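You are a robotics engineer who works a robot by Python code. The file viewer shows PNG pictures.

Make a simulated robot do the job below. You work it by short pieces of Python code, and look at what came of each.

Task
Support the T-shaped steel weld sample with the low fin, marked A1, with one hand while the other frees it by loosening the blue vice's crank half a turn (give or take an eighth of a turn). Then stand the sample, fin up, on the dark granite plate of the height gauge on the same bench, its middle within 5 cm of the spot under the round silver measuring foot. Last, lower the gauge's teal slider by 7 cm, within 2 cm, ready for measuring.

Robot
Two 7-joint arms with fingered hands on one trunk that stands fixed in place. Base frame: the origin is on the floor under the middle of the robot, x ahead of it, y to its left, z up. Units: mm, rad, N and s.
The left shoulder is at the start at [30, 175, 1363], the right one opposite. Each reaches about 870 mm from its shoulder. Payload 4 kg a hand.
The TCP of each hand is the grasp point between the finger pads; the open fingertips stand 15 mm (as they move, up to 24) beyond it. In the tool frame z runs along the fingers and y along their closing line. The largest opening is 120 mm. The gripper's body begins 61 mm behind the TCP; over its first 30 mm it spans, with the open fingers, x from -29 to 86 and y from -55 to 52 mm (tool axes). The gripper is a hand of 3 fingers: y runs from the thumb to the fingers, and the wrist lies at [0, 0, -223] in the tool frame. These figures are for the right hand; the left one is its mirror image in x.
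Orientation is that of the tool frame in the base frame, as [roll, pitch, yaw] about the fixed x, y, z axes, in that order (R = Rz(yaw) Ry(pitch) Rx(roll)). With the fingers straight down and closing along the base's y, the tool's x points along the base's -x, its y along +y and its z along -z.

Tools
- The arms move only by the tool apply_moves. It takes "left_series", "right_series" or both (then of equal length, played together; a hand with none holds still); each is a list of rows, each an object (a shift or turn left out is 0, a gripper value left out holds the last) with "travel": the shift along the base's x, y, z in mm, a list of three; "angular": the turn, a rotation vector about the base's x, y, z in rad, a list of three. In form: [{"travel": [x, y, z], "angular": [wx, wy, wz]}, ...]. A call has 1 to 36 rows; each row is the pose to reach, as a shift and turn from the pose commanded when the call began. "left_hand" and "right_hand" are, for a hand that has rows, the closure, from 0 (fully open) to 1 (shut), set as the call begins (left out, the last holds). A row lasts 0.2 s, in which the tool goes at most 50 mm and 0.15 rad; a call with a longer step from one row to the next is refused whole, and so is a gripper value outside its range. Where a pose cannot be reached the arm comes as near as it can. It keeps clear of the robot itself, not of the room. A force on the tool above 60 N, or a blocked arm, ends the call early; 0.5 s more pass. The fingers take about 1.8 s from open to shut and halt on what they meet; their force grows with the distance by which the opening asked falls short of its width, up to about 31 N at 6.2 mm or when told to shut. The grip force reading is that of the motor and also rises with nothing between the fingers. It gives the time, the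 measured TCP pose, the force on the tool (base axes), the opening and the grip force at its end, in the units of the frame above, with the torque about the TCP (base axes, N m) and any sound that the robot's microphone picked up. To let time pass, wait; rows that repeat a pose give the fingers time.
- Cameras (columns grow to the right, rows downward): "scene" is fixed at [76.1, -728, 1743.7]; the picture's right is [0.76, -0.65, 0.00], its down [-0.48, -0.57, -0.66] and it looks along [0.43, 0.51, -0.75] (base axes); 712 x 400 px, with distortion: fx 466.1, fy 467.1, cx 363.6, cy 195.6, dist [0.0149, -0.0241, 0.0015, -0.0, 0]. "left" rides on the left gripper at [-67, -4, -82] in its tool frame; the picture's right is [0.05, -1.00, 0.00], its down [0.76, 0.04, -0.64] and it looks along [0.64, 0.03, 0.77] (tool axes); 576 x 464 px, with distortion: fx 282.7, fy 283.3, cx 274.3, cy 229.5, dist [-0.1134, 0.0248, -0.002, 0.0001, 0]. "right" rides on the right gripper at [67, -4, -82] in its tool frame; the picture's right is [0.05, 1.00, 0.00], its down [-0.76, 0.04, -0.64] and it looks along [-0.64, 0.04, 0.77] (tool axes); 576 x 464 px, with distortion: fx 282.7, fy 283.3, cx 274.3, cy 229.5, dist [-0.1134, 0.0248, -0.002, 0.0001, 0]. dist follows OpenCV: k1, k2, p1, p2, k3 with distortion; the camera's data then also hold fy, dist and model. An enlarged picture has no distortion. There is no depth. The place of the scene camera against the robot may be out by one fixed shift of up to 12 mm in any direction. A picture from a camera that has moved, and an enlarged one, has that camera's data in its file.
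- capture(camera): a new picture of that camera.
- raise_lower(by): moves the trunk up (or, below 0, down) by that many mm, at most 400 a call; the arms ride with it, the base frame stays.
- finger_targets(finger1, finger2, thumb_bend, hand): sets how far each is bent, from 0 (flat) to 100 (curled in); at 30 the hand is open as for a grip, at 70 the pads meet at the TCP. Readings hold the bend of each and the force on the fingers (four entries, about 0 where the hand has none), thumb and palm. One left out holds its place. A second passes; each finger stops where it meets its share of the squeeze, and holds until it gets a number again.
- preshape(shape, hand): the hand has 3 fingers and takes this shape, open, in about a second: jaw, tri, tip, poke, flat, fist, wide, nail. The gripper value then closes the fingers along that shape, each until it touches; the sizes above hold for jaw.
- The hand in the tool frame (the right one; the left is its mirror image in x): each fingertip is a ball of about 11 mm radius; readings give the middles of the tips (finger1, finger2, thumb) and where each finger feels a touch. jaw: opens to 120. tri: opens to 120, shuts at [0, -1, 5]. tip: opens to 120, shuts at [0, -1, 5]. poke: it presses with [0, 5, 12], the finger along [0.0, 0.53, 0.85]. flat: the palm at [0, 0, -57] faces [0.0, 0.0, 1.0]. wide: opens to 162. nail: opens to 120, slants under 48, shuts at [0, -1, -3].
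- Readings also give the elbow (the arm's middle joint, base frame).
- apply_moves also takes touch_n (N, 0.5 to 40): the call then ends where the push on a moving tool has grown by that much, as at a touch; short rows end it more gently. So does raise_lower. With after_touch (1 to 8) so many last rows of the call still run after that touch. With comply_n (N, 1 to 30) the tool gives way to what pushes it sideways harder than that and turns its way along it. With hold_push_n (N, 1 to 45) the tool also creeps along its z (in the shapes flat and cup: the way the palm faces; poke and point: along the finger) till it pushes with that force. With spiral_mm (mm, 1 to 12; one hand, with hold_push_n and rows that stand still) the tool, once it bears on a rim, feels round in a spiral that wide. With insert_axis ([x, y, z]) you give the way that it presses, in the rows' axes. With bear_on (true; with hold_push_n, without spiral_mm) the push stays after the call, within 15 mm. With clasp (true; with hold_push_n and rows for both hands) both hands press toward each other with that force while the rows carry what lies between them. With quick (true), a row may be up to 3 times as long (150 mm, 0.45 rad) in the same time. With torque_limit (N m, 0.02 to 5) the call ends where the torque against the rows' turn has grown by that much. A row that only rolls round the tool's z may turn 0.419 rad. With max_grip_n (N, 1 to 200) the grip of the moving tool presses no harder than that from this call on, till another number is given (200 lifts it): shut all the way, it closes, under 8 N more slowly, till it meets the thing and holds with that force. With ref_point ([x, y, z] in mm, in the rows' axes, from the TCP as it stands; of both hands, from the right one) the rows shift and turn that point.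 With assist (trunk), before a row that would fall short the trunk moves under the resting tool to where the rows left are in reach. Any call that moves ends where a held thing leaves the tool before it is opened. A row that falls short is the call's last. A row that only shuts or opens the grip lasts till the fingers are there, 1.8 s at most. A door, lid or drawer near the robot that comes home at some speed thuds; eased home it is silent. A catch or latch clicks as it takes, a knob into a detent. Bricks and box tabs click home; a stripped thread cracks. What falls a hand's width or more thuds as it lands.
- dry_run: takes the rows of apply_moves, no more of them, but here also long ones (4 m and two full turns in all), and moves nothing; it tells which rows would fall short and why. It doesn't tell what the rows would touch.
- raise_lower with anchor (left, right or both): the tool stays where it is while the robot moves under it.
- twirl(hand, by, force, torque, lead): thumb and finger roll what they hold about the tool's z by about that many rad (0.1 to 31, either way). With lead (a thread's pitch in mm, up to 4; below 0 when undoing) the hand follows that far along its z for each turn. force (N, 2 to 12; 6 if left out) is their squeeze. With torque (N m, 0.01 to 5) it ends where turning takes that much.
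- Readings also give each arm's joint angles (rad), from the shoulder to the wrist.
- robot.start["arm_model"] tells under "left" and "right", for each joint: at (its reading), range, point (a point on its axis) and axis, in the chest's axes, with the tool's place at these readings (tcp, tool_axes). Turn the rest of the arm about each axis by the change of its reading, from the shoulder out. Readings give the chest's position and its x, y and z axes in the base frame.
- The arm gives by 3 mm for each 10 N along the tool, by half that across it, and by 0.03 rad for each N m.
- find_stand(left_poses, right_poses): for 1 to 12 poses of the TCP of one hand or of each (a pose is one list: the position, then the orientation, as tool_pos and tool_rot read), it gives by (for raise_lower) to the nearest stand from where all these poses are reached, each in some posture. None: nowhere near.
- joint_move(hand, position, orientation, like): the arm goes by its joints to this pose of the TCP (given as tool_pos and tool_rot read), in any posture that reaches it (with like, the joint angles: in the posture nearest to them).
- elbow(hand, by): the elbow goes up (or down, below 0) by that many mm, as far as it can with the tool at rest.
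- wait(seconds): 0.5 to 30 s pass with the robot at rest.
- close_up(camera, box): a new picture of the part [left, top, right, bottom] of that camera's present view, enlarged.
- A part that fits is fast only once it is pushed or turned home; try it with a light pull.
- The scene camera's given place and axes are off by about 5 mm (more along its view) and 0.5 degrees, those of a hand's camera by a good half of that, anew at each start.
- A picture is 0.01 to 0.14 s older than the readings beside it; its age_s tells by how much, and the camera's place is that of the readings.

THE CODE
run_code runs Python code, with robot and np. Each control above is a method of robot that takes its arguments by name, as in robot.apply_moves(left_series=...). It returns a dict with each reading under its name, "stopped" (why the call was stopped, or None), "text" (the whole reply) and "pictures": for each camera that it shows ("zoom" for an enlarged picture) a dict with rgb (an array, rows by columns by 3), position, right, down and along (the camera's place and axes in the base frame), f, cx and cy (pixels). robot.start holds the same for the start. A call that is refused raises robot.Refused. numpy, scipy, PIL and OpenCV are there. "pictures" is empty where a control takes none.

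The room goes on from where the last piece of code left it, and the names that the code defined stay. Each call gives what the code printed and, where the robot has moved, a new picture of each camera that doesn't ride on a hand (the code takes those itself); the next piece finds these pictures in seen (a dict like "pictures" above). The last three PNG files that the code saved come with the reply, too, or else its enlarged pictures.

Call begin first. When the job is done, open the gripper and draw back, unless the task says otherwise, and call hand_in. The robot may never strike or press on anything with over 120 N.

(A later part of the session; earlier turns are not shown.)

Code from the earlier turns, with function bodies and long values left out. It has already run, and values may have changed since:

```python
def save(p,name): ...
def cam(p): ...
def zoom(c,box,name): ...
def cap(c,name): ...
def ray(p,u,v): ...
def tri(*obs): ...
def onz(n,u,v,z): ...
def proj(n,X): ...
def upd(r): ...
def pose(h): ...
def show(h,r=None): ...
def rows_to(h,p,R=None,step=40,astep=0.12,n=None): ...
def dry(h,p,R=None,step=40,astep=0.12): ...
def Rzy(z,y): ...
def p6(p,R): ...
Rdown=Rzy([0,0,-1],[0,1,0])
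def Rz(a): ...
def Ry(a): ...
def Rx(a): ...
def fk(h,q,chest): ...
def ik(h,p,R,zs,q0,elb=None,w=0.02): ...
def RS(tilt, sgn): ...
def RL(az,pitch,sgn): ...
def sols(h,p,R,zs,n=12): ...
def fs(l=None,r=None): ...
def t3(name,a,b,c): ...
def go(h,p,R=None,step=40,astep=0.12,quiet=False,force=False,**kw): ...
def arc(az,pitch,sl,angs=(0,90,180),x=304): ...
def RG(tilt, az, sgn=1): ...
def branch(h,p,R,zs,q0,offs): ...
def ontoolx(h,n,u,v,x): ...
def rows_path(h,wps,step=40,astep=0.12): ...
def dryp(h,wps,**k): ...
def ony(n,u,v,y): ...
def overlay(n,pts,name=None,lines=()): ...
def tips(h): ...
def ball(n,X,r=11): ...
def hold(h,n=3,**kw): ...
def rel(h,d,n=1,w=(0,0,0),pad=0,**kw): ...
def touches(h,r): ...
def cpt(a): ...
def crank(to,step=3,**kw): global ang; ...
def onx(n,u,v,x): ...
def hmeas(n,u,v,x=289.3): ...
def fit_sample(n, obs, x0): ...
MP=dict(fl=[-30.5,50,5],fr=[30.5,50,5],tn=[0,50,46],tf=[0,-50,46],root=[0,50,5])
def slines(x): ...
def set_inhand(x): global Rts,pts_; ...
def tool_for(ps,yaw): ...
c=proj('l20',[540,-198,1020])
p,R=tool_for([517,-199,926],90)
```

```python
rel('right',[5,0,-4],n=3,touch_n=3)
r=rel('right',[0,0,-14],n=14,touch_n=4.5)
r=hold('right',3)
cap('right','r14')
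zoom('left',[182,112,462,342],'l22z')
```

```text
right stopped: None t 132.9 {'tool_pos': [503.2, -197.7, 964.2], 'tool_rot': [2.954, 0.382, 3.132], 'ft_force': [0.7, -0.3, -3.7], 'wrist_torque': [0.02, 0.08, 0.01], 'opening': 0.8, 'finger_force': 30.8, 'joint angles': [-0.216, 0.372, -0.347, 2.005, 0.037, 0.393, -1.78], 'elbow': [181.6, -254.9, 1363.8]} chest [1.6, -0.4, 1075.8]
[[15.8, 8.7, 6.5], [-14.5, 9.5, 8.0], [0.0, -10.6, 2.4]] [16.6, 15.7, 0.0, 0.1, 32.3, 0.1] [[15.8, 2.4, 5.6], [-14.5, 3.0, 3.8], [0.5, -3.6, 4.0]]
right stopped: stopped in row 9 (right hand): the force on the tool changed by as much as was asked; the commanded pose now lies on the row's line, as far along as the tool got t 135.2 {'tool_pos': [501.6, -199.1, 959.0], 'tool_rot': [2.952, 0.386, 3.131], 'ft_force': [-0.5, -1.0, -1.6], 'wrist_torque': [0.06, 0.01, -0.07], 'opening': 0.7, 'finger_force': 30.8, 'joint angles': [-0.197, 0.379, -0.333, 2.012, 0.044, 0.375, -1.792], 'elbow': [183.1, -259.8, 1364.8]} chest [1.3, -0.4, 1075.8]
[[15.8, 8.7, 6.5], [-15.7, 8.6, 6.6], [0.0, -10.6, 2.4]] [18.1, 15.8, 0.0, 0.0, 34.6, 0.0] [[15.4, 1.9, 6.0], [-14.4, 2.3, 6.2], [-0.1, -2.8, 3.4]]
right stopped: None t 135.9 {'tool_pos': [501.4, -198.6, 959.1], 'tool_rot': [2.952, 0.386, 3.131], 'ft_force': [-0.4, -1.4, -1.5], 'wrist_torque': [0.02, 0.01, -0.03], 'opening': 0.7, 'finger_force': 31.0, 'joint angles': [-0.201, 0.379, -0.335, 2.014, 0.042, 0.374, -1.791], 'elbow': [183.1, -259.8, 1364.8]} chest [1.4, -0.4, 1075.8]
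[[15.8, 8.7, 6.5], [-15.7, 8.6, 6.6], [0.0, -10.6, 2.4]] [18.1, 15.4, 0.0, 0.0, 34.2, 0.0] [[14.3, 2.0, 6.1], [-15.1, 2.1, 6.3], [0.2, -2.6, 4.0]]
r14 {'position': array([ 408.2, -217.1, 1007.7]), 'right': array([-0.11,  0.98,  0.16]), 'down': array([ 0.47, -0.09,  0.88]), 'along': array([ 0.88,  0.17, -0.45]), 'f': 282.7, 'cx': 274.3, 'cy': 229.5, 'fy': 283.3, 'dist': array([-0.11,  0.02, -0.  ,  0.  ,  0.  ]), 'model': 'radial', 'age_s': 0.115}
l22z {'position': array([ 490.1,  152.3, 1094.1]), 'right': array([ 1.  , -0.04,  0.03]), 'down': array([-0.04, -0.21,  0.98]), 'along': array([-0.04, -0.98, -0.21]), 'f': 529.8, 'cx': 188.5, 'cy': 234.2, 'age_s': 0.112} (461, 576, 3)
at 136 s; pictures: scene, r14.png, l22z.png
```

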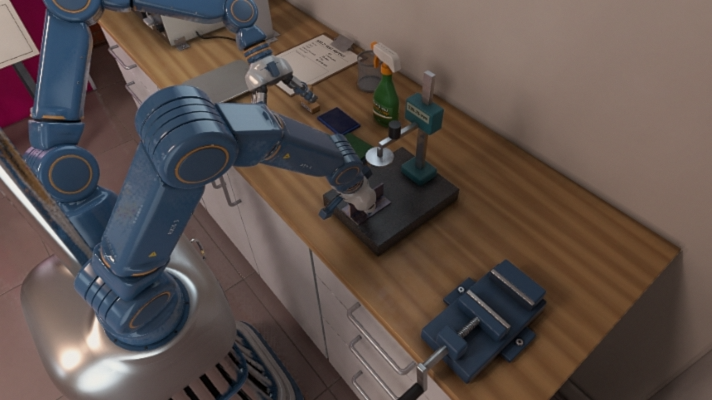

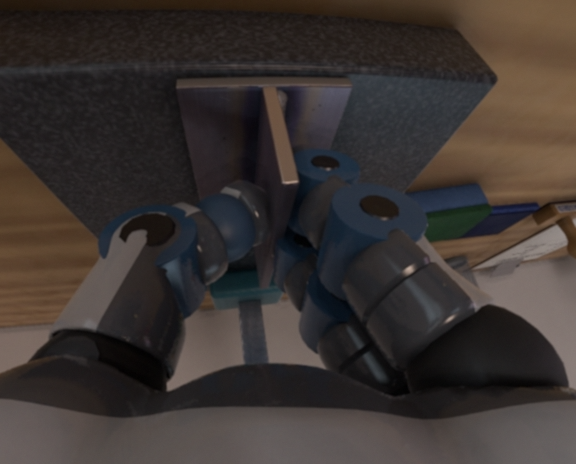

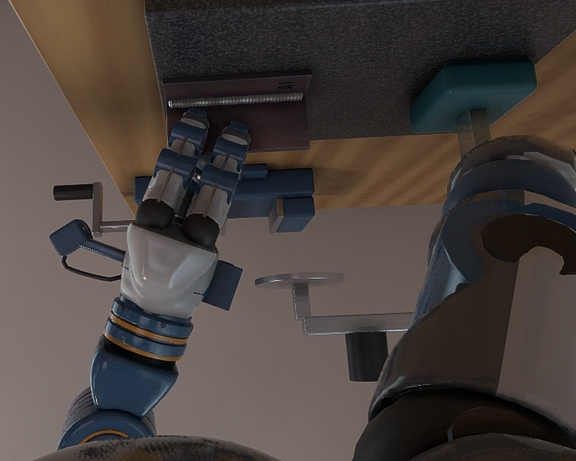

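```python
rel('right',[0,0,-1],n=1,pad=1)
hold('right',5,right_hand=0.72)
cap('right','r15')
```

```text
right stopped: None t 136.4 {'tool_pos': [502.6, -198.6, 958.7], 'tool_rot': [2.952, 0.386, 3.13], 'ft_force': [0.5, -1.7, -0.3], 'wrist_torque': [0.03, 0.02, -0.02], 'opening': 0.7, 'finger_force': 31.4, 'joint angles': [-0.201, 0.379, -0.335, 2.014, 0.042, 0.372, -1.789], 'elbow': [183.1, -259.8, 1364.8]} chest [1.3, -0.4, 1075.9]
[[15.8, 8.7, 6.5], [-15.7, 8.6, 6.6], [0.0, -10.6, 2.4]] [18.5, 15.2, 0.1, 0.1, 35.1, 0.0] [[15.3, 1.9, 5.8], [-15.1, 2.0, 6.4], [0.5, -3.1, 4.5]]
right stopped: None t 139.4 {'tool_pos': [502.4, -198.3, 958.9], 'tool_rot': [2.954, 0.388, 3.132], 'ft_force': [0.4, -0.6, 0.7], 'wrist_torque': [-0.03, 0.0, 0.02], 'opening': 33.9, 'finger_force': 0.1, 'joint angles': [-0.202, 0.379, -0.337, 2.014, 0.04, 0.372, -1.787], 'elbow': [187.3, -256.7, 1363.1]} chest [1.3, -0.3, 1075.8]
[[15.2, 26.9, 5.2], [-15.4, 26.5, 4.2], [-0.3, -28.1, 3.4]] [0.0, 0.0, 0.0, 0.0, 0.1, 0.0] None
r15 {'position': array([ 409.1, -216.3, 1006.8]), 'right': array([-0.11,  0.98,  0.15]), 'down': array([ 0.47, -0.08,  0.88]), 'along': array([ 0.88,  0.17, -0.45]), 'f': 282.7, 'cx': 274.3, 'cy': 229.5, 'fy': 283.3, 'dist': array([-0.11,  0.02, -0.  ,  0.  ,  0.  ]), 'model': 'radial', 'age_s': 0.095}
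at 139 s; pictures: scene, r15.png
```

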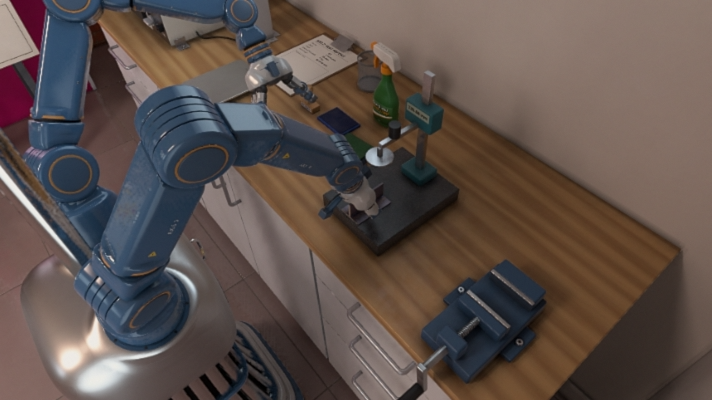

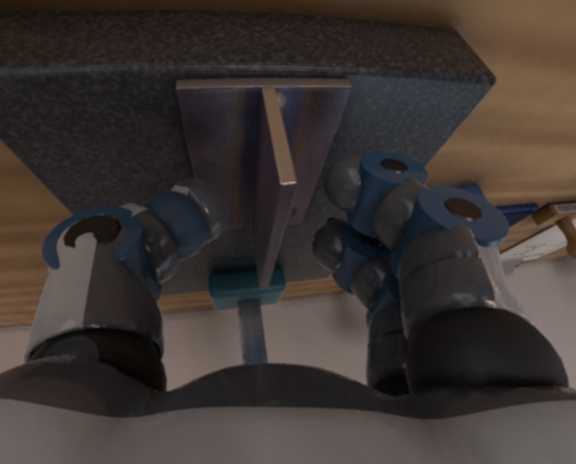

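```python
x15=fit_sample('r15',[(MP['fl'],(178,89)),(MP['fr'],(350,88)),(MP['tn'],(288,182)),(MP['tf'],(264,287)),(MP['root'],(269,90))],np.array([521,-199,915,0,0,1.57]))
Rp=RG(40,0)
pg=np.array([x15[0]-21,x15[1]+0.3,952]); print(pg)
dryp('right',[(pg,Rp),(pg+[38,0,0],Rp)])
go('right',pg,Rp,step=3,astep=0.06,touch_n=3)
r=hold('right',8,right_hand=1.0,max_grip_n=16); print(touches('right',r))
cap('right','r16')
zoom('left',[182,112,462,342],'l23z')
```

```text
res px 1.6 pos [ 520.4 -197.2  915.2] rot deg [ 0.4 -0.5 90.8]
[ 499.42 -196.94  952.  ]
4 every row is in reach
right fingertips at the last pose, as now bent (base frame): [[529.0, -170.0, 937.0], [551.0, -170.0, 957.0], [539.0, -226.0, 948.0]]
right stopped: None t 141.1 {'tool_pos': [500.2, -196.3, 951.6], 'tool_rot': [3.141, 0.69, 3.139], 'ft_force': [0.3, -0.4, 0.3], 'wrist_torque': [0.02, -0.02, -0.02], 'opening': 34.5, 'finger_force': 0.0, 'joint angles': [-0.651, 0.45, -0.766, 2.288, -0.021, -0.192, -1.62], 'elbow': [176.6, -199.8, 1378.2]} chest [1.2, -0.2, 1075.8]
right stopped: None t 143.8 {'tool_pos': [500.1, -196.6, 952.0], 'tool_rot': [3.136, 0.687, 3.137], 'ft_force': [-0.5, -0.2, 2.9], 'wrist_torque': [0.1, 0.08, 0.0], 'opening': 0.9, 'finger_force': 15.9, 'joint angles': [-0.646, 0.445, -0.761, 2.285, -0.024, -0.185, -1.62], 'elbow': [179.7, -198.2, 1376.8]} chest [1.1, -0.3, 1075.8]
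[[12.3, 9.3, 6.6], [-14.5, 9.9, 7.3], [0.4, -12.7, 2.6]] [16.5, 5.7, 0.0, 0.0, 15.3, 0.1] [[15.3, 4.2, 11.7], [-14.7, 2.1, 6.7], [0.5, -3.0, 3.0]]
[array([ 495.7, -192.3,  933.3]), array([ 515.7, -194.5,  956.2]), array([ 501.6, -199.6,  949.4])]
r16 {'position': array([ 394.5, -202.2,  971. ]), 'right': array([-0.04,  1.  , -0.03]), 'down': array([0.18, 0.04, 0.98]), 'along': array([ 0.98,  0.03, -0.19]), 'f': 282.7, 'cx': 274.3, 'cy': 229.5, 'fy': 283.3, 'dist': array([-0.11,  0.02, -0.  ,  0.  ,  0.  ]), 'model': 'radial', 'age_s': 0.103}
l23z {'position': array([ 489.8,  152.4, 1094.2]), 'right': array([ 1.  , -0.04,  0.04]), 'down': array([-0.04, -0.21,  0.98]), 'along': array([-0.04, -0.98, -0.21]), 'f': 529.8, 'cx': 188.5, 'cy': 234.2, 'age_s': 0.099} (461, 576, 3)
at 144 s; pictures: scene, r16.png, l23z.png
```

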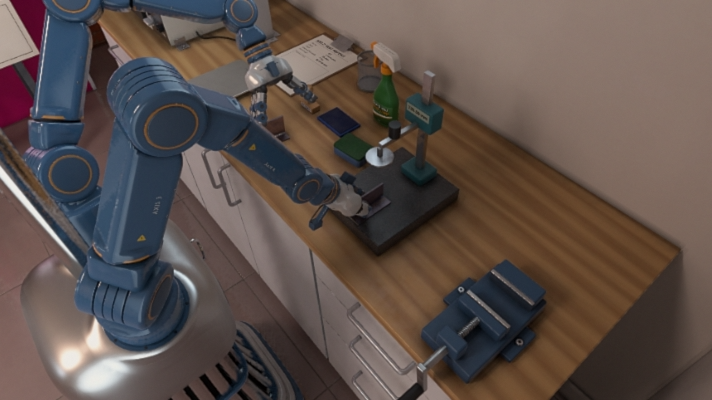

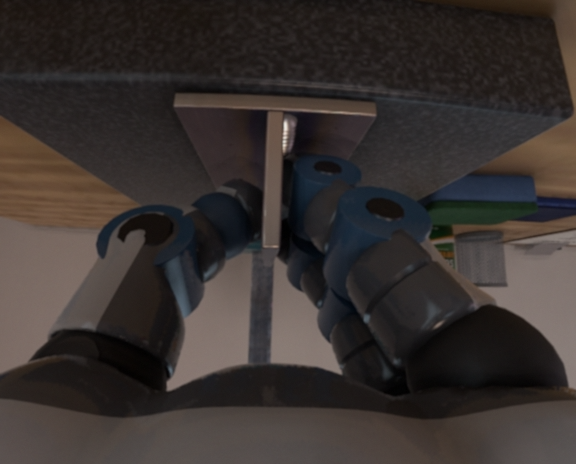

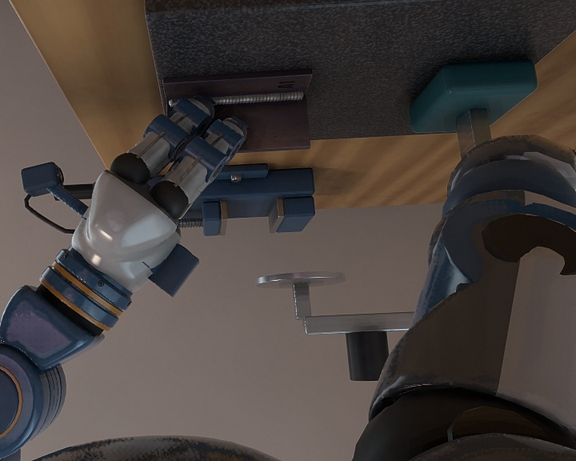

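```python
print(ony('l23z',166,79,-167),ony('l23z',312,70,-167),ony('l23z',301,279,-198))
rel('right',[0,0,2.5],n=2,pad=1)
rel('right',[34,-1.5,0],n=12,pad=1,touch_n=8)
rel('right',[0,0,-2.5],n=3,pad=1,touch_n=5)
cap('right','r17')
zoom('left',[182,112,462,342],'l24z')
```

```text
[ 467.1 -167.   920.3] [ 562.8 -167.   919.5] [ 550.2 -198.  1052.3]
right stopped: None t 144.5 {'tool_pos': [499.4, -197.2, 952.6], 'tool_rot': [3.139, 0.685, 3.137], 'ft_force': [0.7, 1.4, -1.0], 'wrist_torque': [0.1, 0.09, 0.02], 'opening': 1.2, 'finger_force': 16.3, 'joint angles': [-0.653, 0.445, -0.768, 2.285, -0.021, -0.182, -1.621], 'elbow': [179.7, -198.2, 1376.8]} chest [1.4, -0.3, 1075.8]
[[12.3, 9.3, 6.6], [-14.5, 9.9, 7.3], [0.5, -12.4, 2.9]] [12.7, 5.6, 0.0, 0.0, 15.9, 0.1] [[13.9, 2.4, 8.7], [-14.8, 1.8, 6.9], [0.2, -4.0, 2.5]]
right stopped: None t 147.5 {'tool_pos': [534.6, -199.0, 952.2], 'tool_rot': [3.139, 0.69, 3.139], 'ft_force': [-0.5, -0.6, -1.1], 'wrist_torque': [0.07, -0.01, 0.01], 'opening': 1.4, 'finger_force': 11.8, 'joint angles': [-0.559, 0.497, -0.682, 2.157, -0.049, -0.124, -1.593], 'elbow': [199.0, -196.7, 1365.9]} chest [1.4, -0.3, 1075.8]
[[13.8, 10.1, 6.5], [-15.4, 11.1, 7.4], [-0.2, -12.2, 2.4]] [9.8, 4.2, 0.0, 0.0, 11.2, 0.0] [[14.8, 4.5, 9.4], [-14.7, 2.7, 6.3], [-0.3, -3.2, 2.8]]
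right stopped: None t 148.5 {'tool_pos': [534.2, -198.2, 952.3], 'tool_rot': [3.135, 0.692, 3.137], 'ft_force': [1.3, -2.3, 3.5], 'wrist_torque': [0.13, 0.06, 0.04], 'opening': 1.0, 'finger_force': 16.2, 'joint angles': [-0.557, 0.499, -0.682, 2.161, -0.049, -0.131, -1.592], 'elbow': [196.7, -196.8, 1363.7]} chest [1.2, -0.4, 1075.9]
[[12.9, 9.6, 6.9], [-16.3, 10.2, 6.6], [-0.2, -12.2, 2.4]] [13.8, 4.9, 0.0, 0.1, 16.9, 0.1] [[14.9, 3.2, 11.0], [-14.7, 1.7, 6.8], [-0.3, -2.5, 2.7]]
r17 {'position': array([ 429.9, -201.4,  972.5]), 'right': array([-0.04,  1.  , -0.03]), 'down': array([0.18, 0.04, 0.98]), 'along': array([ 0.98,  0.03, -0.18]), 'f': 282.7, 'cx': 274.3, 'cy': 229.5, 'fy': 283.3, 'dist': array([-0.11,  0.02, -0.  ,  0.  ,  0.  ]), 'model': 'radial', 'age_s': 0.104}
l24z {'position': array([ 489.9,  152.3, 1094.2]), 'right': array([ 1.  , -0.04,  0.04]), 'down': array([-0.04, -0.21,  0.98]), 'along': array([-0.04, -0.98, -0.21]), 'f': 529.8, 'cx': 188.5, 'cy': 234.2, 'age_s': 0.101} (461, 576, 3)
at 149 s; pictures: scene, r17.png, l24z.png
```

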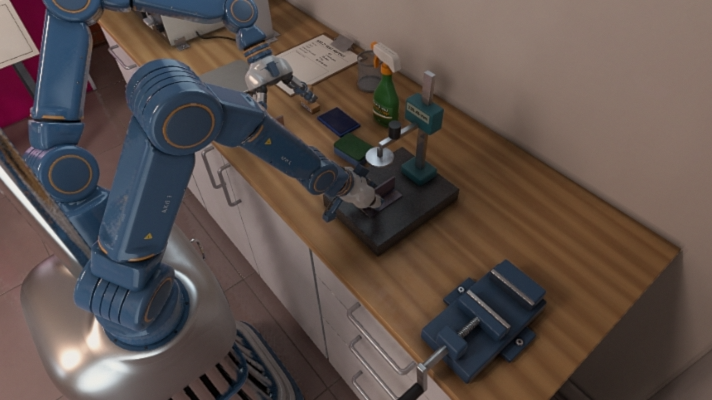

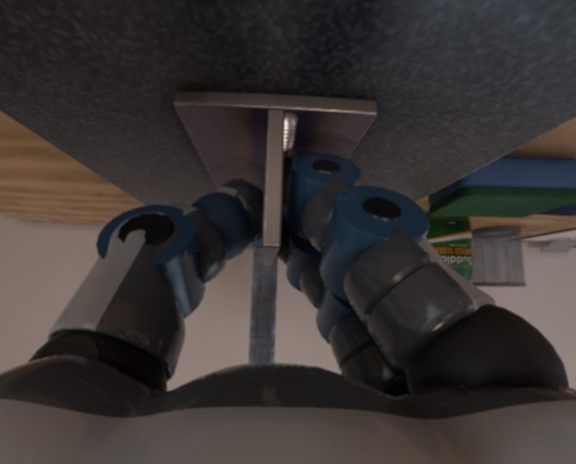

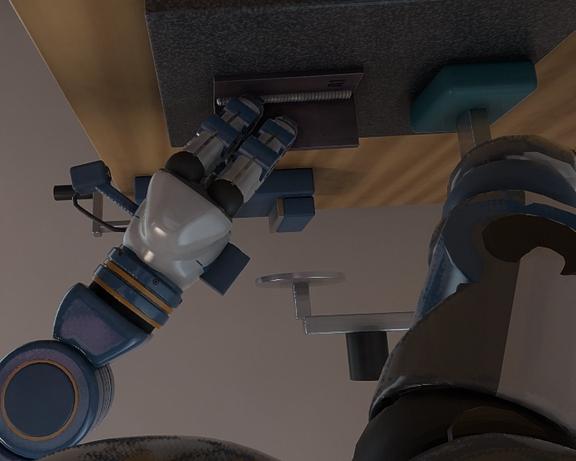

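```python
hold('right',5,right_hand=0.6,max_grip_n=200)
go('right',[440,-198,975],Rp,step=12,touch_n=4)
cap('right','r18')
go('right',[450,-215,1130],RG(25,0))
go('right',[490,-230,1160],RG(25,0),right_hand=0.0)
hold('right',2)
cap('right','r19')
c=proj('r19',[640,-200,1110]); print(c)
zoom('right',[int(c[0]-100),int(c[1]-100),int(c[0]+100),int(c[1]+100)],'r19z')
```

```text
right stopped: None t 150.9 {'tool_pos': [534.3, -198.2, 950.6], 'tool_rot': [3.141, 0.69, 3.139], 'ft_force': [-0.2, 0.2, -0.1], 'wrist_torque': [-0.03, 0.01, -0.01], 'opening': 48.3, 'finger_force': 0.1, 'joint angles': [-0.562, 0.504, -0.686, 2.162, -0.047, -0.133, -1.592], 'elbow': [197.6, -195.9, 1365.0]} chest [1.3, -0.3, 1075.8]
[[15.0, 34.4, 3.9], [-15.0, 33.8, 4.5], [-0.2, -35.4, 3.8]] [0.0, 0.1, 0.0, 0.1, 0.0, 0.0] None
right stopped: None t 155.3 {'tool_pos': [439.1, -198.0, 975.9], 'tool_rot': [3.138, 0.698, 3.138], 'ft_force': [0.8, 0.3, -0.2], 'wrist_torque': [-0.01, 0.0, -0.01], 'opening': 48.3, 'finger_force': 0.1, 'joint angles': [-1.038, 0.305, -1.129, 2.487, 0.056, -0.201, -1.723], 'elbow': [116.2, -204.9, 1397.9]} chest [1.3, -0.3, 1075.8]
r18 {'position': array([ 334. , -202. ,  996.1]), 'right': array([-0.04,  1.  , -0.03]), 'down': array([0.17, 0.04, 0.98]), 'along': array([ 0.98,  0.03, -0.17]), 'f': 282.7, 'cx': 274.3, 'cy': 229.5, 'fy': 283.3, 'dist': array([-0.11,  0.02, -0.  ,  0.  ,  0.  ]), 'model': 'radial', 'age_s': 0.12}
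right stopped: None t 156.5 {'tool_pos': [449.9, -215.6, 1130.6], 'tool_rot': [-3.138, 0.438, -3.136], 'ft_force': [-0.1, 0.0, 0.3], 'wrist_torque': [-0.01, 0.03, -0.02], 'opening': 48.4, 'finger_force': 0.0, 'joint angles': [-1.63, 0.372, -1.765, 1.965, 0.108, 0.768, -1.77], 'elbow': [57.9, -172.9, 1407.9]} chest [1.2, -0.4, 1075.6]
right stopped: None t 157.4 {'tool_pos': [489.1, -230.8, 1159.5], 'tool_rot': [-3.138, 0.439, 3.137], 'ft_force': [0.2, 0.0, 0.3], 'wrist_torque': [0.01, 0.03, -0.01], 'opening': 109.1, 'finger_force': 0.0, 'joint angles': [-1.337, 0.38, -1.534, 1.747, 0.136, 0.883, -1.803], 'elbow': [93.0, -173.2, 1405.2]} chest [1.2, -0.3, 1075.4]
right stopped: None t 158.0 {'tool_pos': [489.1, -230.9, 1159.3], 'tool_rot': [-3.138, 0.441, 3.137], 'ft_force': [-0.2, -0.7, 0.2], 'wrist_torque': [-0.02, -0.01, 0.01], 'opening': 119.6, 'finger_force': 0.0, 'joint angles': [-1.342, 0.38, -1.538, 1.751, 0.134, 0.88, -1.801], 'elbow': [93.7, -174.0, 1405.1]} chest [1.3, -0.3, 1075.4]
[[15.0, 71.0, 4.8], [-15.3, 69.3, 5.6], [-0.8, -72.2, 3.1]] [0.0, 0.1, 0.1, 0.0, 0.1, 0.0] None
r19 {'position': array([ 393.5, -235.1, 1205.1]), 'right': array([-0.04,  1.  , -0.02]), 'down': array([0.42, 0.04, 0.91]), 'along': array([ 0.91,  0.03, -0.42]), 'f': 282.7, 'cx': 274.3, 'cy': 229.5, 'fy': 283.3, 'dist': array([-0.11,  0.02, -0.  ,  0.  ,  0.  ]), 'model': 'radial', 'age_s': 0.121}
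[302.4 249.1]
r19z {'position': array([ 393.5, -235.1, 1205.1]), 'right': array([-0.04,  1.  , -0.02]), 'down': array([0.42, 0.04, 0.91]), 'along': array([ 0.91,  0.03, -0.42]), 'f': 626.7, 'cx': 222.4, 'cy': 183.3, 'age_s': 0.121} (461, 576, 3)
at 158 s; pictures: scene, r18.png, r19.png, r19z.png
```

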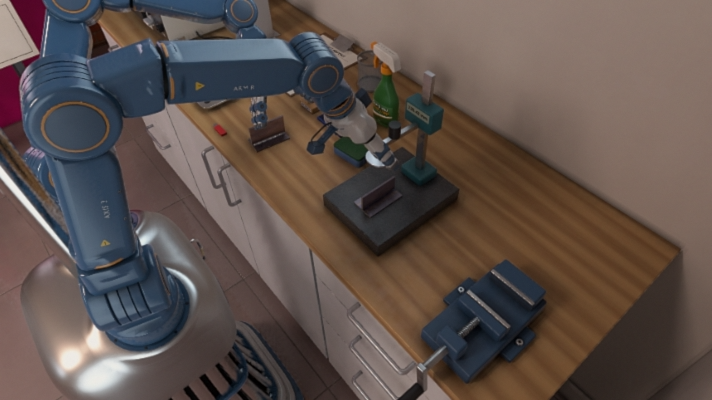

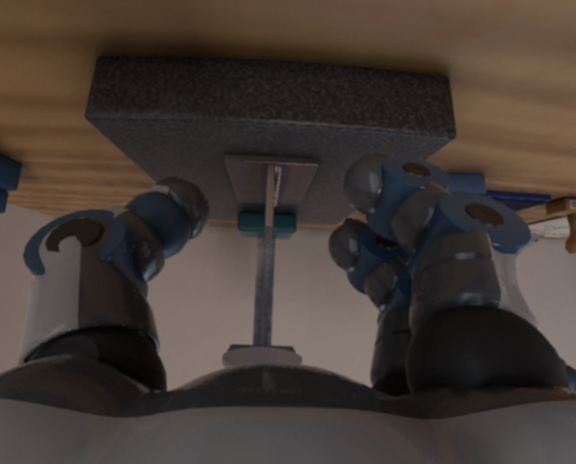

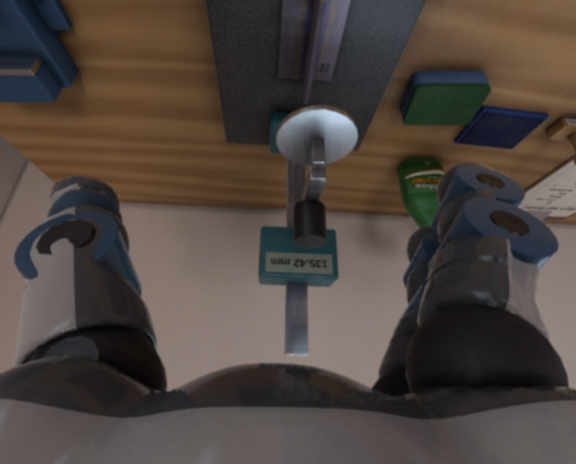

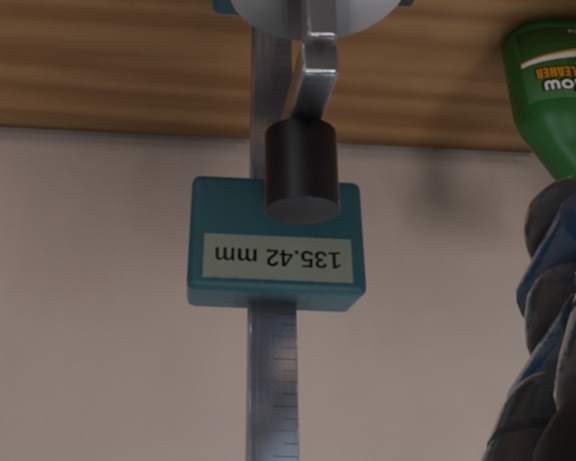

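```python
kt,_=tri(('g1z',294,378),('g2z',317,335),('l20z',368,380),('r19z',302,209)); print('knob top',kt,_)
Rk=RG(35,0); zk=Rk.as_matrix()[:,2]
K=np.array([591,-199.5,1110.])-6*zk
dryp('right',[(K-45*zk,Rk),(K,Rk),(K-[0,0,70],Rk)])
go('right',K-45*zk,Rk,step=20,right_hand=0.5)
hold('right',3)
go('right',K,Rk,step=5,touch_n=3)
cap('right','r20')
zoom('left',[240,190,420,340],'l25z')
```

```text
knob top [ 590.6 -201.8 1120.7] [0.9, 0.4, 2.1, 1.8]
6 every row is in reach
right fingertips at the last pose, as now bent (base frame): [[579.0, -127.0, 1032.0], [603.0, -128.0, 1049.0], [590.0, -270.0, 1041.0]]
right stopped: None t 159.3 {'tool_pos': [562.3, -196.5, 1151.5], 'tool_rot': [3.138, 0.605, 3.14], 'ft_force': [0.4, -0.5, -0.5], 'wrist_torque': [0.0, 0.0, -0.02], 'opening': 62.3, 'finger_force': 13.8, 'joint angles': [-1.094, 0.476, -1.267, 1.679, 0.262, 0.67, -1.817], 'elbow': [136.3, -154.3, 1391.5]} chest [1.2, -0.2, 1075.4]
right stopped: None t 160.0 {'tool_pos': [562.3, -196.8, 1150.2], 'tool_rot': [3.138, 0.605, 3.14], 'ft_force': [0.3, -0.2, -0.2], 'wrist_torque': [0.0, 0.02, -0.03], 'opening': 59.9, 'finger_force': 0.0, 'joint angles': [-1.093, 0.475, -1.265, 1.681, 0.262, 0.667, -1.82], 'elbow': [134.7, -155.3, 1394.0]} chest [1.4, -0.3, 1075.4]
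[[15.5, 40.4, 5.3], [-14.8, 40.2, 4.5], [-0.3, -41.5, 2.8]] [0.0, 0.1, 0.0, 0.1, 0.0, 0.0] None
right stopped: None t 162.3 {'tool_pos': [587.6, -199.8, 1115.7], 'tool_rot': [-3.14, 0.612, -3.141], 'ft_force': [-0.2, -0.7, 0.1], 'wrist_torque': [0.02, 0.01, 0.02], 'opening': 60.1, 'finger_force': 0.1, 'joint angles': [-0.932, 0.543, -1.143, 1.667, 0.353, 0.586, -1.895], 'elbow': [166.4, -146.1, 1382.1]} chest [1.2, -0.3, 1076.2]
r20 {'position': array([ 486.2, -205.2, 1143.6]), 'right': array([-0.05,  1.  , -0.03]), 'down': array([0.26, 0.04, 0.97]), 'along': array([ 0.97,  0.04, -0.26]), 'f': 282.7, 'cx': 274.3, 'cy': 229.5, 'fy': 283.3, 'dist': array([-0.11,  0.02, -0.  ,  0.  ,  0.  ]), 'model': 'radial', 'age_s': 0.095}
l25z {'position': array([ 489.9,  152.4, 1094.2]), 'right': array([ 1.  , -0.04,  0.04]), 'down': array([-0.04, -0.21,  0.98]), 'along': array([-0.04, -0.98, -0.21]), 'f': 831.4, 'cx': 114.3, 'cy': 119.2, 'age_s': 0.125} (461, 576, 3)
at 162 s; pictures: scene, r20.png, l25z.png
```

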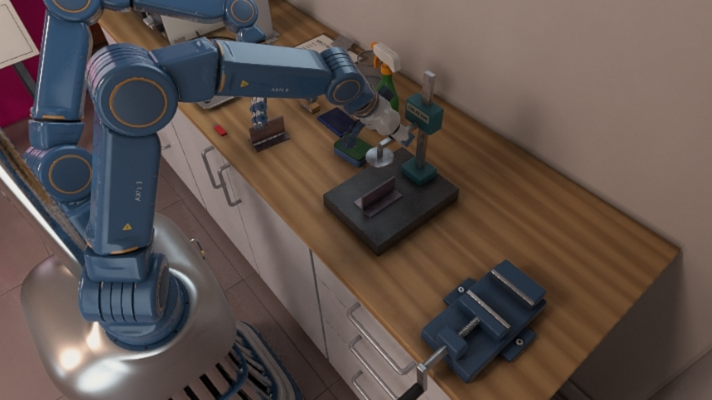

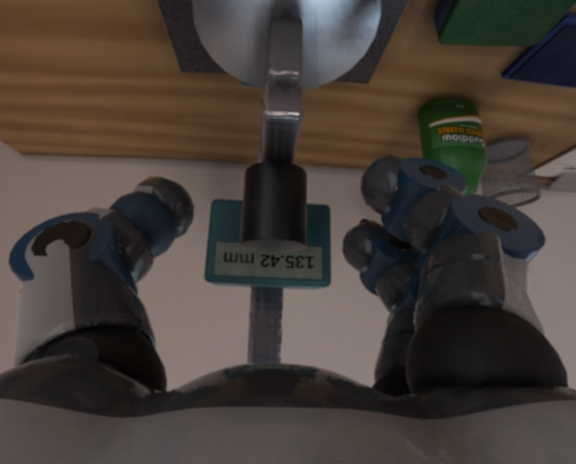

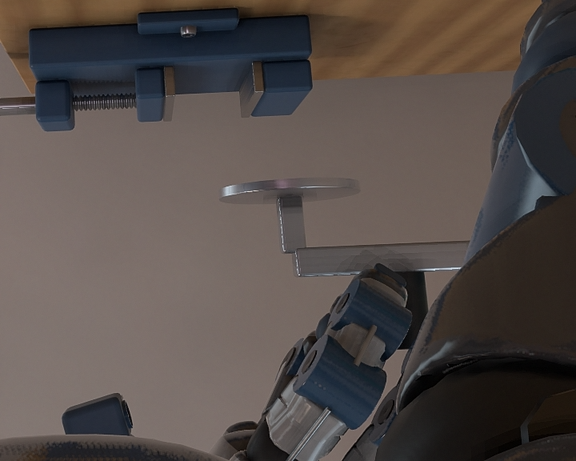

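```python
r=hold('right',8,right_hand=1.0,max_grip_n=22); print(touches('right',r))
r=rel('right',[0,0,-20],n=10,pad=1,touch_n=20)
cap('right','r21')
```

```text
right stopped: None t 165.9 {'tool_pos': [587.1, -199.5, 1115.2], 'tool_rot': [3.14, 0.608, -3.14], 'ft_force': [-1.8, 1.6, 0.3], 'wrist_torque': [0.09, 0.11, 0.05], 'opening': 16.4, 'finger_force': 22.2, 'joint angles': [-0.929, 0.541, -1.14, 1.667, 0.354, 0.59, -1.897], 'elbow': [165.6, -149.5, 1381.2]} chest [1.2, -0.2, 1076.2]
[[17.2, 12.5, 4.3], [-16.6, 19.9, 3.4], [0.0, -20.3, 1.9]] [9.3, 8.9, 0.1, 0.0, 16.3, 0.0] [[11.1, 10.1, 17.2], [-14.7, 12.2, 3.7], [-1.4, -12.1, 4.3]]
[array([ 587.8, -189.4, 1094.8]), array([ 601.2, -187.3, 1120.6]), array([ 590.7, -211.6, 1112.5])]
right stopped: None t 168.4 {'tool_pos': [586.9, -200.4, 1097.0], 'tool_rot': [3.138, 0.608, -3.141], 'ft_force': [-5.7, 1.5, 0.9], 'wrist_torque': [0.09, 0.09, 0.01], 'opening': 15.9, 'finger_force': 21.5, 'joint angles': [-0.897, 0.546, -1.101, 1.707, 0.367, 0.534, -1.915], 'elbow': [171.9, -151.7, 1378.4]} chest [1.8, -0.5, 1077.5]
[[16.0, 12.4, 4.9], [-16.6, 19.9, 3.4], [0.0, -19.2, 2.4]] [10.6, 11.1, 0.1, 0.0, 18.2, 0.0] [[10.0, 9.9, 17.5], [-15.0, 13.7, 3.3], [-3.0, -11.6, 4.4]]
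r21 {'position': array([ 483.4, -204.7, 1125.4]), 'right': array([-0.04,  1.  , -0.03]), 'down': array([0.26, 0.04, 0.97]), 'along': array([ 0.97,  0.04, -0.26]), 'f': 282.7, 'cx': 274.3, 'cy': 229.5, 'fy': 283.3, 'dist': array([-0.11,  0.02, -0.  ,  0.  ,  0.  ]), 'model': 'radial', 'age_s': 0.106}
at 168 s; pictures: scene, r21.png
```

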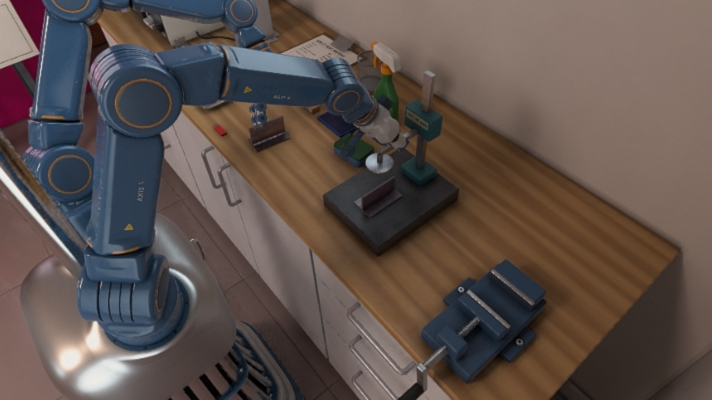

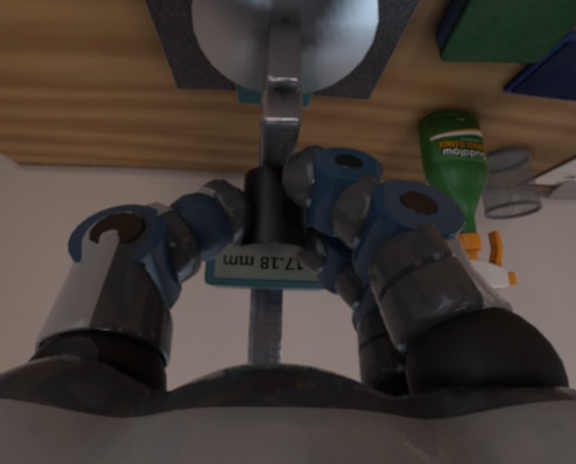

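```python
r=rel('right',[-1,0,-50.5],n=17,pad=2,touch_n=15)
cap('right','r22')
```

```text
right stopped: None t 172.4 {'tool_pos': [585.4, -199.0, 1046.6], 'tool_rot': [3.141, 0.606, -3.142], 'ft_force': [-4.8, 2.9, 1.3], 'wrist_torque': [0.0, 0.08, -0.06], 'opening': 15.4, 'finger_force': 21.7, 'joint angles': [-0.803, 0.569, -0.998, 1.798, 0.428, 0.391, -1.984], 'elbow': [187.1, -153.9, 1368.6]} chest [2.0, -0.3, 1077.0]
[[13.7, 11.2, 4.8], [-14.9, 20.1, 4.2], [0.0, -19.2, 2.4]] [9.4, 13.0, 0.0, 0.1, 18.7, 0.1] [[8.0, 8.9, 15.6], [-14.2, 13.5, 3.2], [-3.4, -11.5, 4.5]]
r22 {'position': array([ 482.8, -203.9, 1074.1]), 'right': array([-0.05,  1.  , -0.03]), 'down': array([0.26, 0.04, 0.96]), 'along': array([ 0.96,  0.04, -0.26]), 'f': 282.7, 'cx': 274.3, 'cy': 229.5, 'fy': 283.3, 'dist': array([-0.11,  0.02, -0.  ,  0.  ,  0.  ]), 'model': 'radial', 'age_s': 0.113}
at 172 s; pictures: scene, r22.png
```

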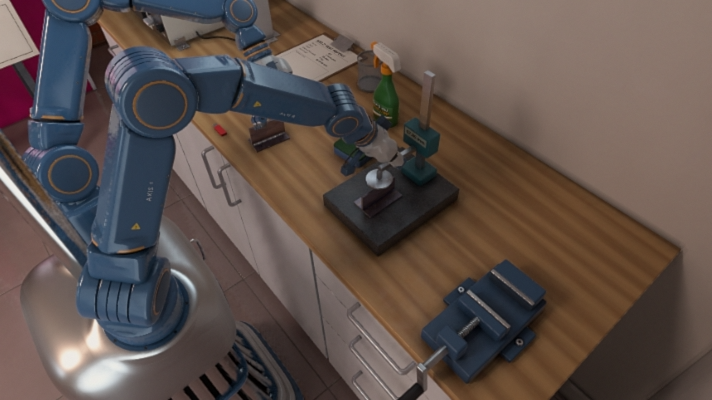

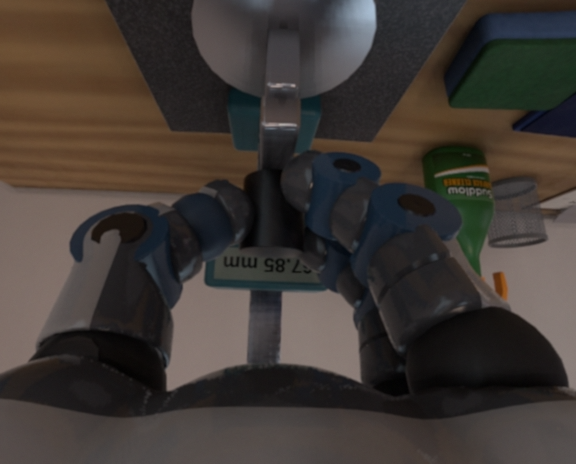

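```python
r=rel('right',[0,0,-2],n=2,pad=2,touch_n=15)
hold('right',6,right_hand=0.4,max_grip_n=200)
go('right',pose('right')[0]-75*zk,Rk,step=10,touch_n=5)
go('right',[440,-230,1130],RG(25,0),right_hand=0.0)
hold('right',2)
cap('right','r23')
c=proj('r23',[600,-200,1000]); print(c)
zoom('right',[int(c[0]-120),max(0,int(c[1]-120)),int(c[0]+120),int(c[1]+100)],'r23z')
zoom('left',[182,72,462,302],'l26z')
```

```text
right stopped: None t 173.6 {'tool_pos': [585.4, -200.1, 1045.2], 'tool_rot': [-3.141, 0.607, -3.141], 'ft_force': [-3.6, 1.8, 1.9], 'wrist_torque': [0.01, 0.12, -0.06], 'opening': 15.4, 'finger_force': 21.8, 'joint angles': [-0.799, 0.569, -0.995, 1.801, 0.429, 0.386, -1.986], 'elbow': [187.1, -153.9, 1368.6]} chest [2.1, -0.3, 1077.0]
[[13.7, 11.2, 4.8], [-14.9, 20.1, 4.2], [0.0, -19.2, 2.4]] [9.0, 12.8, 0.0, 0.0, 18.5, 0.0] [[7.9, 9.6, 16.3], [-14.5, 13.2, 3.6], [-4.2, -11.0, 4.9]]
right stopped: None t 177.1 {'tool_pos': [585.1, -200.0, 1044.9], 'tool_rot': [-3.141, 0.603, 3.14], 'ft_force': [-0.3, -0.3, -1.0], 'wrist_torque': [-0.03, -0.01, 0.03], 'opening': 72.1, 'finger_force': 0.0, 'joint angles': [-0.806, 0.571, -1.0, 1.801, 0.426, 0.389, -1.979], 'elbow': [185.6, -155.5, 1369.2]} chest [0.1, -0.5, 1076.7]
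[[15.6, 45.7, 4.7], [-15.2, 47.6, 5.5], [0.1, -48.5, 3.0]] [0.0, 0.0, 0.1, 0.0, 0.0, 0.0] None
right stopped: None t 180.7 {'tool_pos': [543.9, -200.7, 1104.8], 'tool_rot': [3.141, 0.616, -3.138], 'ft_force': [0.4, 0.1, -0.4], 'wrist_torque': [-0.02, -0.01, 0.0], 'opening': 72.1, 'finger_force': 0.0, 'joint angles': [-1.112, 0.442, -1.258, 1.866, 0.264, 0.489, -1.855], 'elbow': [126.8, -164.2, 1398.8]} chest [0.1, -0.4, 1076.7]
right stopped: None t 181.8 {'tool_pos': [441.6, -228.9, 1129.1], 'tool_rot': [3.136, 0.442, 3.139], 'ft_force': [-0.1, 0.3, -1.5], 'wrist_torque': [0.03, -0.01, 0.0], 'opening': 117.8, 'finger_force': 0.1, 'joint angles': [-1.693, 0.365, -1.862, 1.997, 0.122, 0.754, -1.815], 'elbow': [51.6, -178.0, 1409.2]} chest [0.0, -0.6, 1077.1]
right stopped: None t 182.3 {'tool_pos': [442.0, -228.6, 1129.2], 'tool_rot': [3.136, 0.441, 3.139], 'ft_force': [0.0, 0.4, 0.1], 'wrist_torque': [-0.01, 0.01, 0.0], 'opening': 118.4, 'finger_force': 0.0, 'joint angles': [-1.689, 0.365, -1.859, 1.995, 0.12, 0.757, -1.813], 'elbow': [51.4, -176.3, 1410.7]} chest [0.2, -0.5, 1077.1]
[[14.5, 69.8, 5.0], [-15.6, 70.5, 5.1], [-1.1, -71.9, 3.2]] [0.0, 0.1, 0.1, 0.0, 0.0, 0.0] None
r23 {'position': array([ 344.4, -232.9, 1173.2]), 'right': array([-0.05,  1.  , -0.02]), 'down': array([0.42, 0.04, 0.91]), 'along': array([ 0.91,  0.03, -0.42]), 'f': 282.7, 'cx': 274.3, 'cy': 229.5, 'fy': 283.3, 'dist': array([-0.11,  0.02, -0.  ,  0.  ,  0.  ]), 'model': 'radial', 'age_s': 0.097}
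[296.7 183.3]
r23z {'position': array([ 344.4, -232.9, 1173.2]), 'right': array([-0.05,  1.  , -0.02]), 'down': array([0.42, 0.04, 0.91]), 'along': array([ 0.91,  0.03, -0.42]), 'f': 560.9, 'cx': 240.5, 'cy': 350.9, 'age_s': 0.097} (461, 576, 3)
l26z {'position': array([ 490.1,  152.5, 1094.1]), 'right': array([ 1.  , -0.04,  0.03]), 'down': array([-0.04, -0.21,  0.98]), 'along': array([-0.04, -0.98, -0.21]), 'f': 527.3, 'cx': 188.1, 'cy': 316.9, 'age_s': 0.094} (461, 576, 3)
at 182 s; pictures: scene, r23.png, r23z.png, l26z.png
```

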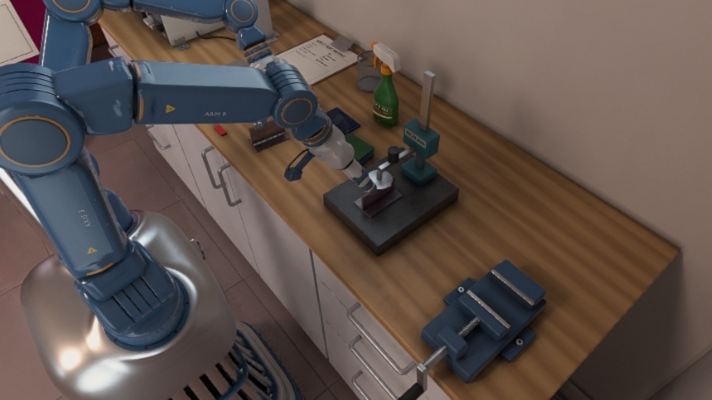

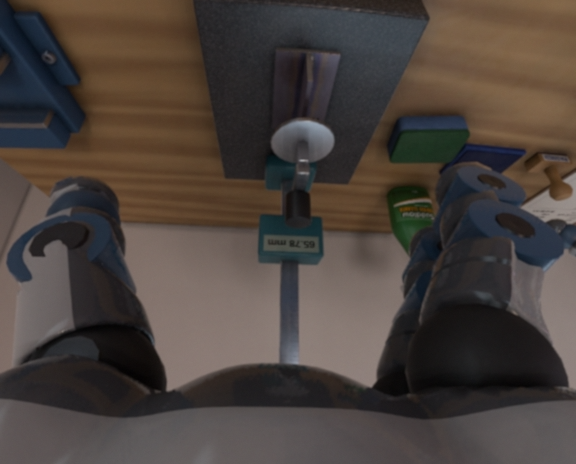

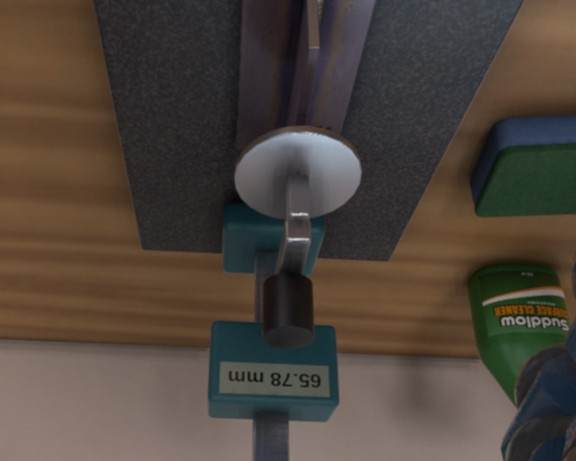

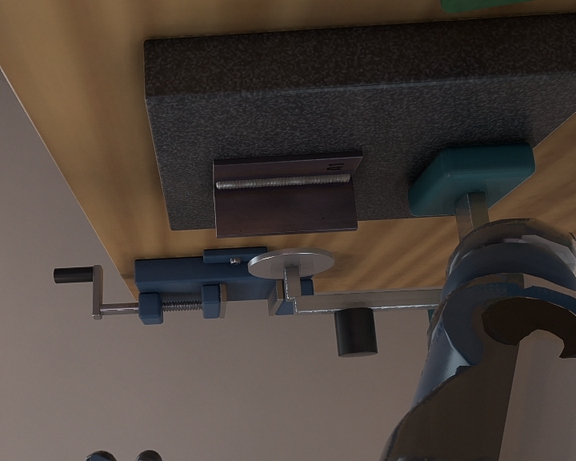

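```python
go('left',[330,120,1130],Rz(-230)*Rdown)
upd(robot.raise_lower(by=120))
go('right',[340,-360,1240],RG(10,0))
upd(robot.wait(seconds=5)); show('right'); show('left')
zoom('scene',[310,55,490,265],'s_end')
zoom('scene',[170,20,400,170],'s_end2')
cap('right','r24'); c=proj('r24',[655,-200,1040]); print(c)
zoom('right',[int(c[0]-50),int(c[1]-45),int(c[0]+50),int(c[1]+35)],'r24z')
```

```text
left stopped: None t 184.5 {'tool_pos': [331.4, 120.2, 1133.2], 'tool_rot': [-3.141, -0.001, -0.867], 'ft_force': [0.3, -0.2, -0.5], 'wrist_torque': [-0.01, 0.02, 0.02], 'opening': 119.1, 'finger_force': 0.1, 'joint angles': [-0.051, 0.009, 0.407, 1.974, -0.326, 1.33, -1.876], 'elbow': [63.8, 275.5, 1392.1]} chest [0.2, -0.5, 1077.1]
right stopped: None t 188.1 {'tool_pos': [337.6, -359.8, 1239.9], 'tool_rot': [-3.14, 0.176, -3.137], 'ft_force': [-1.1, 0.3, -0.1], 'wrist_torque': [-0.02, -0.01, -0.03], 'opening': 118.4, 'finger_force': 0.1, 'joint angles': [-1.756, 0.326, -2.304, 1.951, 0.042, 1.073, -2.155], 'elbow': [42.5, -204.2, 1530.6]} chest [-0.1, 0.2, 1198.2]
right stopped: None t 193.1 {'tool_pos': [337.9, -359.9, 1239.9], 'tool_rot': [-3.138, 0.176, -3.139], 'ft_force': [0.9, -0.6, 0.7], 'wrist_torque': [0.01, -0.03, 0.03], 'opening': 118.4, 'finger_force': 0.1, 'joint angles': [-1.754, 0.326, -2.302, 1.951, 0.042, 1.073, -2.152], 'elbow': [40.1, -203.7, 1529.8]} chest [-0.0, -0.1, 1198.2]
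left stopped: None t 193.1 {'tool_pos': [332.1, 118.7, 1251.8], 'tool_rot': [3.141, 0.0, -0.869], 'ft_force': [-0.2, 1.0, 0.3], 'wrist_torque': [0.0, 0.05, 0.0], 'opening': 119.1, 'finger_force': 0.0, 'joint angles': [-0.03, 0.009, 0.426, 1.976, -0.325, 1.33, -1.876], 'elbow': [64.7, 275.5, 1514.6]} chest [-0.0, -0.1, 1198.2]
s_end {'position': array([  76.1, -728. , 1743.7]), 'right': array([ 0.76, -0.65,  0.  ]), 'down': array([-0.48, -0.57, -0.66]), 'along': array([ 0.43,  0.51, -0.75]), 'f': 884.9, 'cx': 286.9, 'cy': 266.3, 'age_s': 0.115} (398, 712, 3)
s_end2 {'position': array([  76.1, -728. , 1743.7]), 'right': array([ 0.76, -0.65,  0.  ]), 'down': array([-0.48, -0.57, -0.66]), 'along': array([ 0.43,  0.51, -0.75]), 'f': 1238.6, 'cx': 564.4, 'cy': 465.5, 'age_s': 0.115} (398, 712, 3)
r24 {'position': array([ 256.9, -364.5, 1308.7]), 'right': array([-0.06,  1.  , -0.01]), 'down': array([0.64, 0.05, 0.77]), 'along': array([ 0.77,  0.03, -0.64]), 'f': 282.7, 'cx': 274.3, 'cy': 229.5, 'fy': 283.3, 'dist': array([-0.11,  0.02, -0.  ,  0.  ,  0.  ]), 'model': 'radial', 'age_s': 0.103}
[358.4 261.7]
r24z {'position': array([ 256.9, -364.5, 1308.7]), 'right': array([-0.06,  1.  , -0.01]), 'down': array([0.64, 0.05, 0.77]), 'along': array([ 0.77,  0.03, -0.64]), 'f': 1559.5, 'cx': -186.4, 'cy': 78.5, 'age_s': 0.103} (461, 576, 3)
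at 193 s; pictures: scene, s_end2.png, r24.png, r24z.png
```

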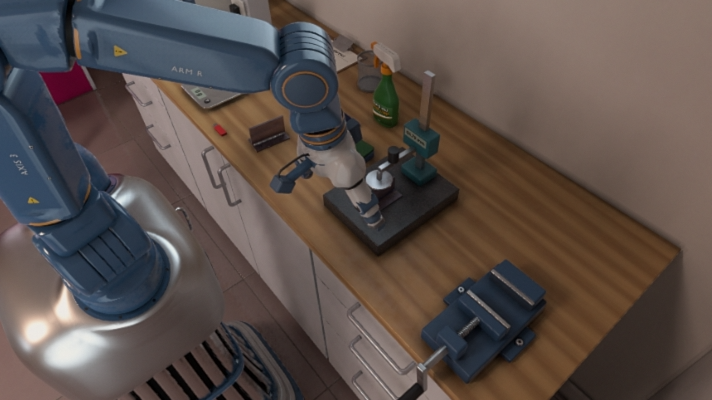

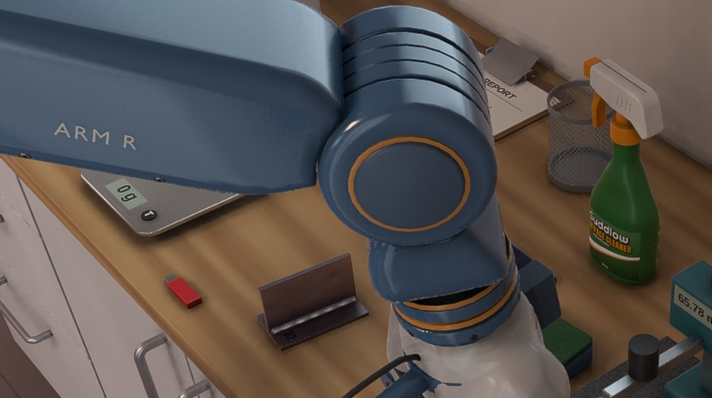

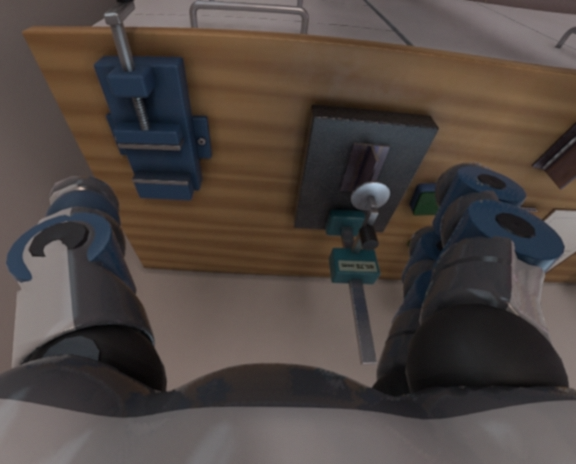

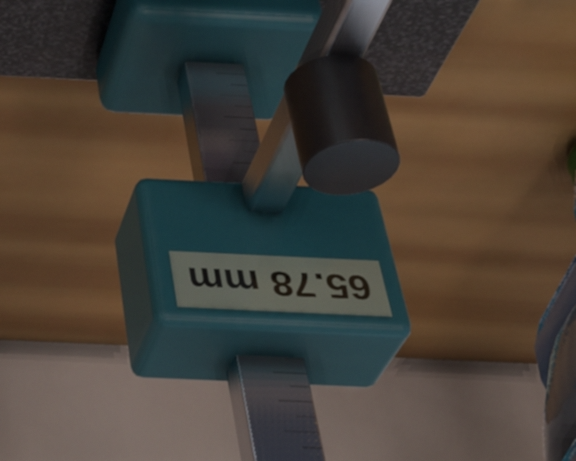

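Request:
hand_in()

```text
Handed in.
```

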